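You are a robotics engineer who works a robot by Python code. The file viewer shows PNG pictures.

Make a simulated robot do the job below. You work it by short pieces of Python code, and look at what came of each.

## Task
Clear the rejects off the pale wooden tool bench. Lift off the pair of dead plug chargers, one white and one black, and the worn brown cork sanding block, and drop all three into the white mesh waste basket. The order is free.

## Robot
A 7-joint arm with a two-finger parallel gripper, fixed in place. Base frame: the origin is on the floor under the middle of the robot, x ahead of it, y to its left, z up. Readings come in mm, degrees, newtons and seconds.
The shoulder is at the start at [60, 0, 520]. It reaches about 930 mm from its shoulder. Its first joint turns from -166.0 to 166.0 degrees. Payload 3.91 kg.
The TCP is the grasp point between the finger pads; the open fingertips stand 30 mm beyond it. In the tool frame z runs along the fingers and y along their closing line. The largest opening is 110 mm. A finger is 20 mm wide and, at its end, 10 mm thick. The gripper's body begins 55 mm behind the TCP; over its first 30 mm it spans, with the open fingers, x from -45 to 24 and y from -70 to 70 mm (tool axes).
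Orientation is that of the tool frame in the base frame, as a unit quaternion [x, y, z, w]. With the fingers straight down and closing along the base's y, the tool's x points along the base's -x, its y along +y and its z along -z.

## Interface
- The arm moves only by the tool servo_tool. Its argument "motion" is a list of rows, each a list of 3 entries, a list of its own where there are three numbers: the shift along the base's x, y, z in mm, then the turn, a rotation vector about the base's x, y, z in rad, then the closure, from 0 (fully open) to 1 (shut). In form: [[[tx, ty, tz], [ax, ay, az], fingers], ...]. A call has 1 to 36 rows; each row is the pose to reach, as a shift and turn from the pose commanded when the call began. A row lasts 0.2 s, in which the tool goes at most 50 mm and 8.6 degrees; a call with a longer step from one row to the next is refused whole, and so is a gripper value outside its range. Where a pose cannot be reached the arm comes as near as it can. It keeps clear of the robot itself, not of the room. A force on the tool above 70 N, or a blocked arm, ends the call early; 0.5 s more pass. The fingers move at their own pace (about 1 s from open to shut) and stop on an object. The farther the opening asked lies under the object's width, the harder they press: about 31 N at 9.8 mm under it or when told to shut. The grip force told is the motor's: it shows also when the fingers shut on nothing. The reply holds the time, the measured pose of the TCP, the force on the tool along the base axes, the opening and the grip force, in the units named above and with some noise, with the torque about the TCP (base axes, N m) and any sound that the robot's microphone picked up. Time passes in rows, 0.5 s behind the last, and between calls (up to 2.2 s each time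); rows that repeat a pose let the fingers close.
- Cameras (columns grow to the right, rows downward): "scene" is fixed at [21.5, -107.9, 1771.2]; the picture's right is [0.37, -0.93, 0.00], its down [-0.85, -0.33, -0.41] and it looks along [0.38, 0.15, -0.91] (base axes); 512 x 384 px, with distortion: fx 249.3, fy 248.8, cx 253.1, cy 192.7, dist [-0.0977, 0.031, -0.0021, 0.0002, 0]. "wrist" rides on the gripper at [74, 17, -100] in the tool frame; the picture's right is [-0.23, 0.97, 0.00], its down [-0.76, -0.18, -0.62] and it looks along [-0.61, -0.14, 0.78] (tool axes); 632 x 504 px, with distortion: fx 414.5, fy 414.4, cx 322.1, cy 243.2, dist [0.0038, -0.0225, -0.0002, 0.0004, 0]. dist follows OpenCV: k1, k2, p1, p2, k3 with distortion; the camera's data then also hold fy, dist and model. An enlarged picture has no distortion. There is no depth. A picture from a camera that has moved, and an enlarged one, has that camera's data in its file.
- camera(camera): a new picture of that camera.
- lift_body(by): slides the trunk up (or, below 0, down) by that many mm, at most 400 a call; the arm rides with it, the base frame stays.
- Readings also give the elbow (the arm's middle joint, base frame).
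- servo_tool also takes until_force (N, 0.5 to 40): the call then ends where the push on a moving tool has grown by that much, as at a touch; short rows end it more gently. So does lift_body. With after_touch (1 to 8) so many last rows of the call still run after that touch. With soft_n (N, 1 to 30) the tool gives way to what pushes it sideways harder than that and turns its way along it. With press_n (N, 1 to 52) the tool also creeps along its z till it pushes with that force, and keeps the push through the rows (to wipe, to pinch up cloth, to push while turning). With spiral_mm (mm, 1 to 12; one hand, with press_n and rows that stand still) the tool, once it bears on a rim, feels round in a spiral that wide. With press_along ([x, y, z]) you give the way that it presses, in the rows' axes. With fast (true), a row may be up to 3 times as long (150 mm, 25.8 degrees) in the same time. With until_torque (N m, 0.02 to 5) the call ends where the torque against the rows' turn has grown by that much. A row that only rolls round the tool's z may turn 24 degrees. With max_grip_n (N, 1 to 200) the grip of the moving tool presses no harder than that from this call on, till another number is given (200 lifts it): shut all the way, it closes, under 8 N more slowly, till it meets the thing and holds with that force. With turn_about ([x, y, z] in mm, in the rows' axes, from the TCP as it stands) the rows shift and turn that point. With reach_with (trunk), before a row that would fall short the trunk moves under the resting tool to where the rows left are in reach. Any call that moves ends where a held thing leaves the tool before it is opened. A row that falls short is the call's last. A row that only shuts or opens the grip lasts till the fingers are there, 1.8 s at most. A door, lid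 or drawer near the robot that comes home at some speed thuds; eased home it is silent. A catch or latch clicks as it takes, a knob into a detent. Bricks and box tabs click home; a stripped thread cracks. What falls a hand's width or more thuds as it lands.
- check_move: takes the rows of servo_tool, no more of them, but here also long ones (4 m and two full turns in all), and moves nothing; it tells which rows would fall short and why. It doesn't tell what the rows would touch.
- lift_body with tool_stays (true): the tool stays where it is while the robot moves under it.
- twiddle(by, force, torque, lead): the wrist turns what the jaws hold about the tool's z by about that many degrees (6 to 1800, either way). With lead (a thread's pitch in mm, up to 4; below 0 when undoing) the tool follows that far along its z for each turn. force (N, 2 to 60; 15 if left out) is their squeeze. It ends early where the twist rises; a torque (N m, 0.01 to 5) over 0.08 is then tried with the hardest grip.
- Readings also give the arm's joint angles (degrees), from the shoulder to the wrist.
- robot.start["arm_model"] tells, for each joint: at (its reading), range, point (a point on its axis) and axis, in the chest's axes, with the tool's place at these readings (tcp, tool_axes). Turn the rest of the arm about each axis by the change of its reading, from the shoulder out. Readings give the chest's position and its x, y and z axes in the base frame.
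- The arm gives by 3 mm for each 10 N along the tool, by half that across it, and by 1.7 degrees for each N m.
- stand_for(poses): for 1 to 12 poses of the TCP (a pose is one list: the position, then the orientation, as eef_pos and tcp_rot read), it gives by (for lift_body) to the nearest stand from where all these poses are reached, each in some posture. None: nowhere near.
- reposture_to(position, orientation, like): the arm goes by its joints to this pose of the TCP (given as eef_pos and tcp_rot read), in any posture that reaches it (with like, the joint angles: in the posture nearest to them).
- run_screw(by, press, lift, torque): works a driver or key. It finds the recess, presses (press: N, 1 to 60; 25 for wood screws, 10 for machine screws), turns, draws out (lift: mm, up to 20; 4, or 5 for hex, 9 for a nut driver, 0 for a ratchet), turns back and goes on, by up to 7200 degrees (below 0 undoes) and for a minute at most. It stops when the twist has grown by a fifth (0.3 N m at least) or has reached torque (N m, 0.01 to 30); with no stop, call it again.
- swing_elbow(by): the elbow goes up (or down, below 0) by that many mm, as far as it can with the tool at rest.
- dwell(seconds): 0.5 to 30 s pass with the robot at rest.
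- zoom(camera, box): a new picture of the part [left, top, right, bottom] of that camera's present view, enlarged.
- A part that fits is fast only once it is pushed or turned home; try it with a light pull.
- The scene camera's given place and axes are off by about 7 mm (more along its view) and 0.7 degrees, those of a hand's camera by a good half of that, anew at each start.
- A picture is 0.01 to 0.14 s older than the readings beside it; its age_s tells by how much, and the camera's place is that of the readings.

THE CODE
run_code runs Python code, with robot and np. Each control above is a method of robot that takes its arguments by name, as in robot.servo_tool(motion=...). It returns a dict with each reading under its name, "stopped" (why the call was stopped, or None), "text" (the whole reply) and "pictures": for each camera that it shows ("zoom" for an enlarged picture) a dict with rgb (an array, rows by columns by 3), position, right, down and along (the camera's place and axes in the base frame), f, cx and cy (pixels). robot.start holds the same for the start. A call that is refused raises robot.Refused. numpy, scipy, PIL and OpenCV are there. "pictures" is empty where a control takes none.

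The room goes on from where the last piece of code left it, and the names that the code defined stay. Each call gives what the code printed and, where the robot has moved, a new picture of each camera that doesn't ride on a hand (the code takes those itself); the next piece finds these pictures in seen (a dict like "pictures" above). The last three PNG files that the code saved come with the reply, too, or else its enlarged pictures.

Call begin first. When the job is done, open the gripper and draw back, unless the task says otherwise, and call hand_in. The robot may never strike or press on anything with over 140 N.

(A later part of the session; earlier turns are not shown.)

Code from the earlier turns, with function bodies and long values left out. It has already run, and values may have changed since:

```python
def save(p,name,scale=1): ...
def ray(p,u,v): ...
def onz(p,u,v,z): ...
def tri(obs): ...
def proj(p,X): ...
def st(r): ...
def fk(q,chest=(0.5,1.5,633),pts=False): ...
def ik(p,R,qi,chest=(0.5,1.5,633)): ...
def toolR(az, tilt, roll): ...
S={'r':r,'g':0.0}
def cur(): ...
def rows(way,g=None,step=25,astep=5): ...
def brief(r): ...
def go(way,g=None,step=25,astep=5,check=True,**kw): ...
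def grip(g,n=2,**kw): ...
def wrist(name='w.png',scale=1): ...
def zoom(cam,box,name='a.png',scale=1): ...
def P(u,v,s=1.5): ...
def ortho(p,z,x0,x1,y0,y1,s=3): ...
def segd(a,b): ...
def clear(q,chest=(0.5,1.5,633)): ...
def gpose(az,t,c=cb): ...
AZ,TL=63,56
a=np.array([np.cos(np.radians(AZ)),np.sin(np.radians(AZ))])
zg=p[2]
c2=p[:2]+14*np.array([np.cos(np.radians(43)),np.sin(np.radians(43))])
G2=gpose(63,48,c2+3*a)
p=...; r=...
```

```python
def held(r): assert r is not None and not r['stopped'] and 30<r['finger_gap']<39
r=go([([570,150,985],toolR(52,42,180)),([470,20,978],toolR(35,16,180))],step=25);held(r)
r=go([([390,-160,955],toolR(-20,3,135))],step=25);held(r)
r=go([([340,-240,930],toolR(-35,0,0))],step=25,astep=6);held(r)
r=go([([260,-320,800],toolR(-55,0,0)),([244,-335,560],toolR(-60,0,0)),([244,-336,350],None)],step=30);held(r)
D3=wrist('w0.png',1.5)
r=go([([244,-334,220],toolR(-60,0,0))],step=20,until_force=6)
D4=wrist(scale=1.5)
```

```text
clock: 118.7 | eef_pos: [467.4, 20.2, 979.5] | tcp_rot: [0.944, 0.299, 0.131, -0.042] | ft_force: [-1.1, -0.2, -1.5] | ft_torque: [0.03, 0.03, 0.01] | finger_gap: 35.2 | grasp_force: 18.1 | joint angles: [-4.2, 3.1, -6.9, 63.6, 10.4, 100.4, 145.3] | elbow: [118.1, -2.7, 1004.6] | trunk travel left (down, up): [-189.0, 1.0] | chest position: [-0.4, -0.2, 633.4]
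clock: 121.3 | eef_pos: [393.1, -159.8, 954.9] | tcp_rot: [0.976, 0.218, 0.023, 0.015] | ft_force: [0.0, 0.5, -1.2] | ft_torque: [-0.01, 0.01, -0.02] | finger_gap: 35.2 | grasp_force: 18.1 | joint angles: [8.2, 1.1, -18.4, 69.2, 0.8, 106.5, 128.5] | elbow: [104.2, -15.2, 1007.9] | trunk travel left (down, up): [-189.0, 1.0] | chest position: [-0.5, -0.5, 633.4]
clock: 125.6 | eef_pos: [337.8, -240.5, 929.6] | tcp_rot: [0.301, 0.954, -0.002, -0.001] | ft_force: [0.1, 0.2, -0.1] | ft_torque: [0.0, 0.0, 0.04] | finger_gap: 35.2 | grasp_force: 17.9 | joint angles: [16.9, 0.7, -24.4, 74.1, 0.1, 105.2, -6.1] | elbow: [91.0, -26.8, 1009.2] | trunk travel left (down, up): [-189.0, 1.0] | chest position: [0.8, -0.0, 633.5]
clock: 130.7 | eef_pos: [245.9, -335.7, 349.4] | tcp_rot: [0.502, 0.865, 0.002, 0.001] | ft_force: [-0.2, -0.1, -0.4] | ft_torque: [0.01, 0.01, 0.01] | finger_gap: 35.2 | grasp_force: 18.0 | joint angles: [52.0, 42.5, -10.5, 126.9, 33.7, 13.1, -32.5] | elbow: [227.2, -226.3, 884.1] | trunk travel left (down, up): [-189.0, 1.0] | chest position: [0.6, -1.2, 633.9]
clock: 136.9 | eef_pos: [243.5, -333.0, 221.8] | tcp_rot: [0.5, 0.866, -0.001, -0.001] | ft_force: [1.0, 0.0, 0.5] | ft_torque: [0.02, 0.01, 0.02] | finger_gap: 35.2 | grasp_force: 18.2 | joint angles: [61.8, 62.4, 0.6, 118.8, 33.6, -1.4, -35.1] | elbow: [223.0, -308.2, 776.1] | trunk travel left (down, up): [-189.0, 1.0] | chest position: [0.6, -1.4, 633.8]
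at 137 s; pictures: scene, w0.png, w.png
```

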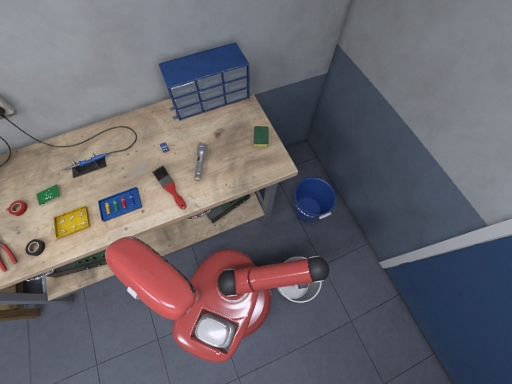

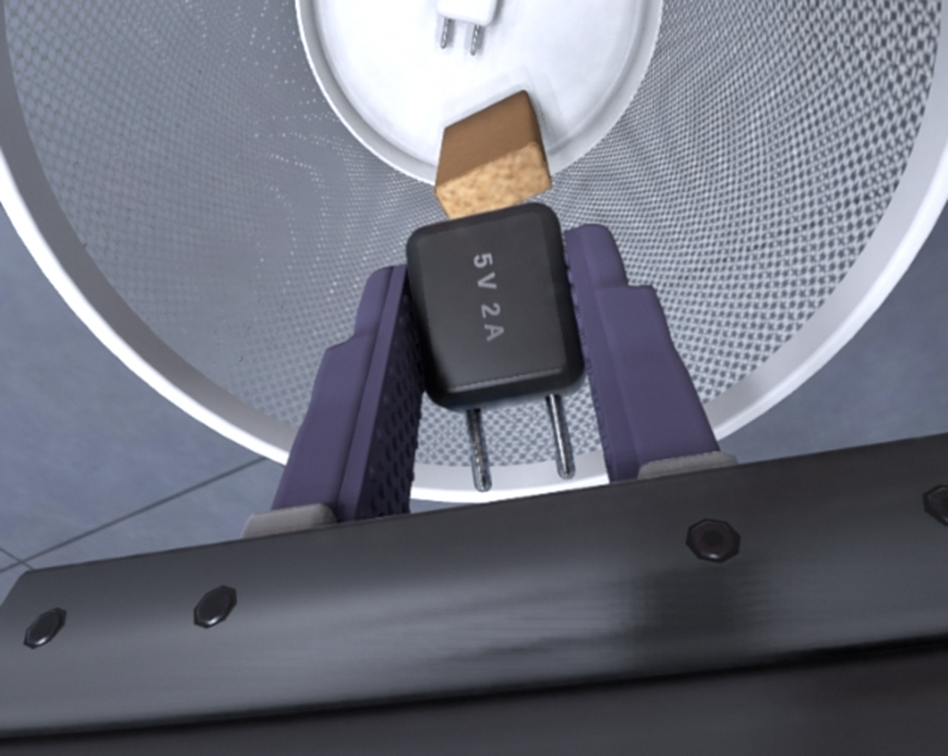

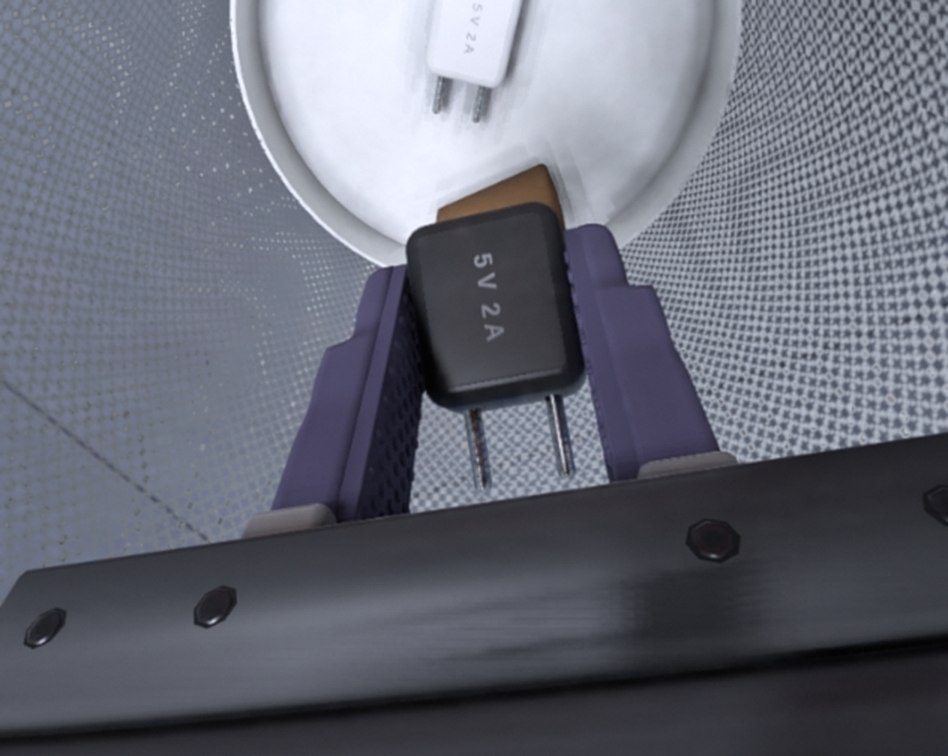

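```python
r=grip(0.3,n=3)
r=go([([244,-336,400],toolR(-60,0,0)),([245,-325,600],None),([260,-320,780],toolR(-55,0,0))],step=30)
r=go([([330,-170,830],toolR(-30,0,0))],g=0.0,step=30)
r=robot.dwell(seconds=1.5);S['r']=r;brief(r)
za=zoom('scene',[255,235,345,315],'a.png',1.5)
zb2=zoom('scene',[130,40,340,230],'b.png',2)
zl=zoom('scene',[0,100,130,290],'c.png',1)
```

```text
clock: 138.1 | eef_pos: [243.2, -333.0, 221.3] | tcp_rot: [0.5, 0.866, 0.0, -0.003] | ft_force: [0.1, 0.4, -0.3] | mean force: [0.27, -0.01, -0.08] | ft_torque: [-0.02, -0.04, 0.0] | finger_gap: 76.7 | grasp_force: 0.1 | joint angles: [61.8, 62.5, 0.6, 118.7, 33.5, -1.2, -35.0] | elbow: [225.0, -308.7, 773.4] | trunk travel left (down, up): [-189.0, 1.0] | chest position: [0.5, -1.4, 633.8] | heard: thud
clock: 142.7 | eef_pos: [257.7, -320.9, 781.8] | tcp_rot: [0.46, 0.888, 0.0, 0.002] | ft_force: [0.8, -0.7, -0.1] | ft_torque: [-0.04, -0.03, 0.01] | finger_gap: 76.7 | grasp_force: 0.1 | joint angles: [22.8, -1.5, -34.8, 101.3, -0.8, 79.8, -2.7] | elbow: [72.3, -26.4, 1010.5] | trunk travel left (down, up): [-189.0, 1.0] | chest position: [0.0, 1.5, 634.3]
clock: 144.9 | eef_pos: [331.5, -170.1, 828.5] | tcp_rot: [0.261, 0.965, 0.001, 0.0] | ft_force: [0.4, 0.4, 0.1] | ft_torque: [0.02, 0.0, -0.03] | finger_gap: 109.7 | grasp_force: 0.1 | joint angles: [10.1, -10.5, -18.3, 102.4, -3.2, 87.6, 2.3] | elbow: [25.3, -6.2, 1008.8] | trunk travel left (down, up): [-189.0, 1.0] | chest position: [0.0, 2.0, 634.3]
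clock: 146.4 | eef_pos: [331.5, -170.2, 828.5] | tcp_rot: [0.261, 0.965, 0.001, 0.0] | ft_force: [0.6, -0.2, 0.5] | mean force: [0.21, -0.07, 0.07] | ft_torque: [0.05, 0.0, -0.01] | finger_gap: 109.7 | grasp_force: 0.1 | joint angles: [10.1, -10.5, -18.3, 102.4, -3.2, 87.6, 2.3] | elbow: [25.3, -6.2, 1008.8] | trunk travel left (down, up): [-189.0, 1.0] | chest position: [0.0, 2.0, 634.3]
at 146 s; pictures: scene, a.png, b.png, c.png
```

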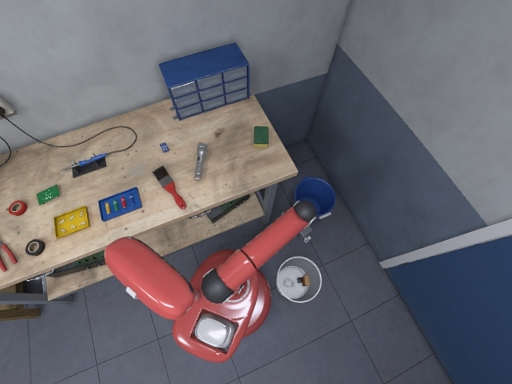

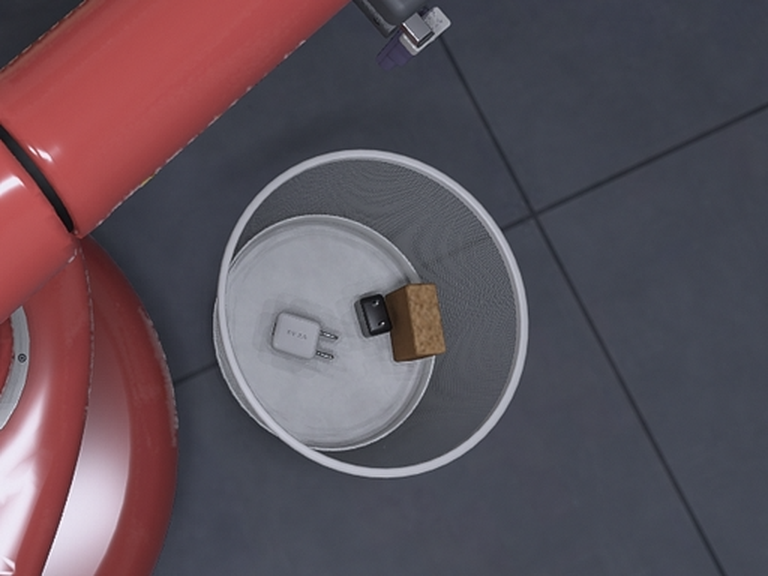

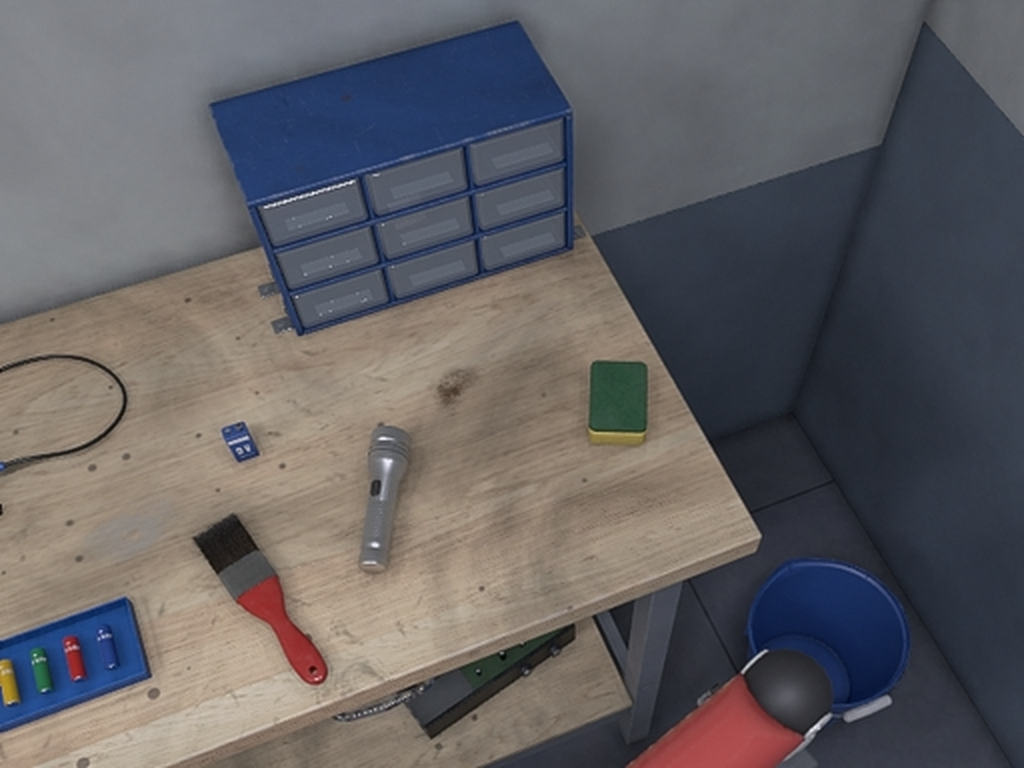

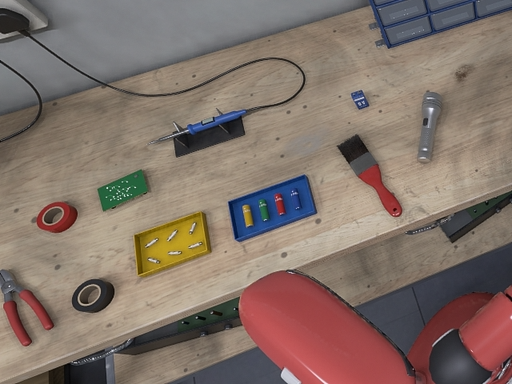

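Request:
hand_in()

```text
Handed in.
```

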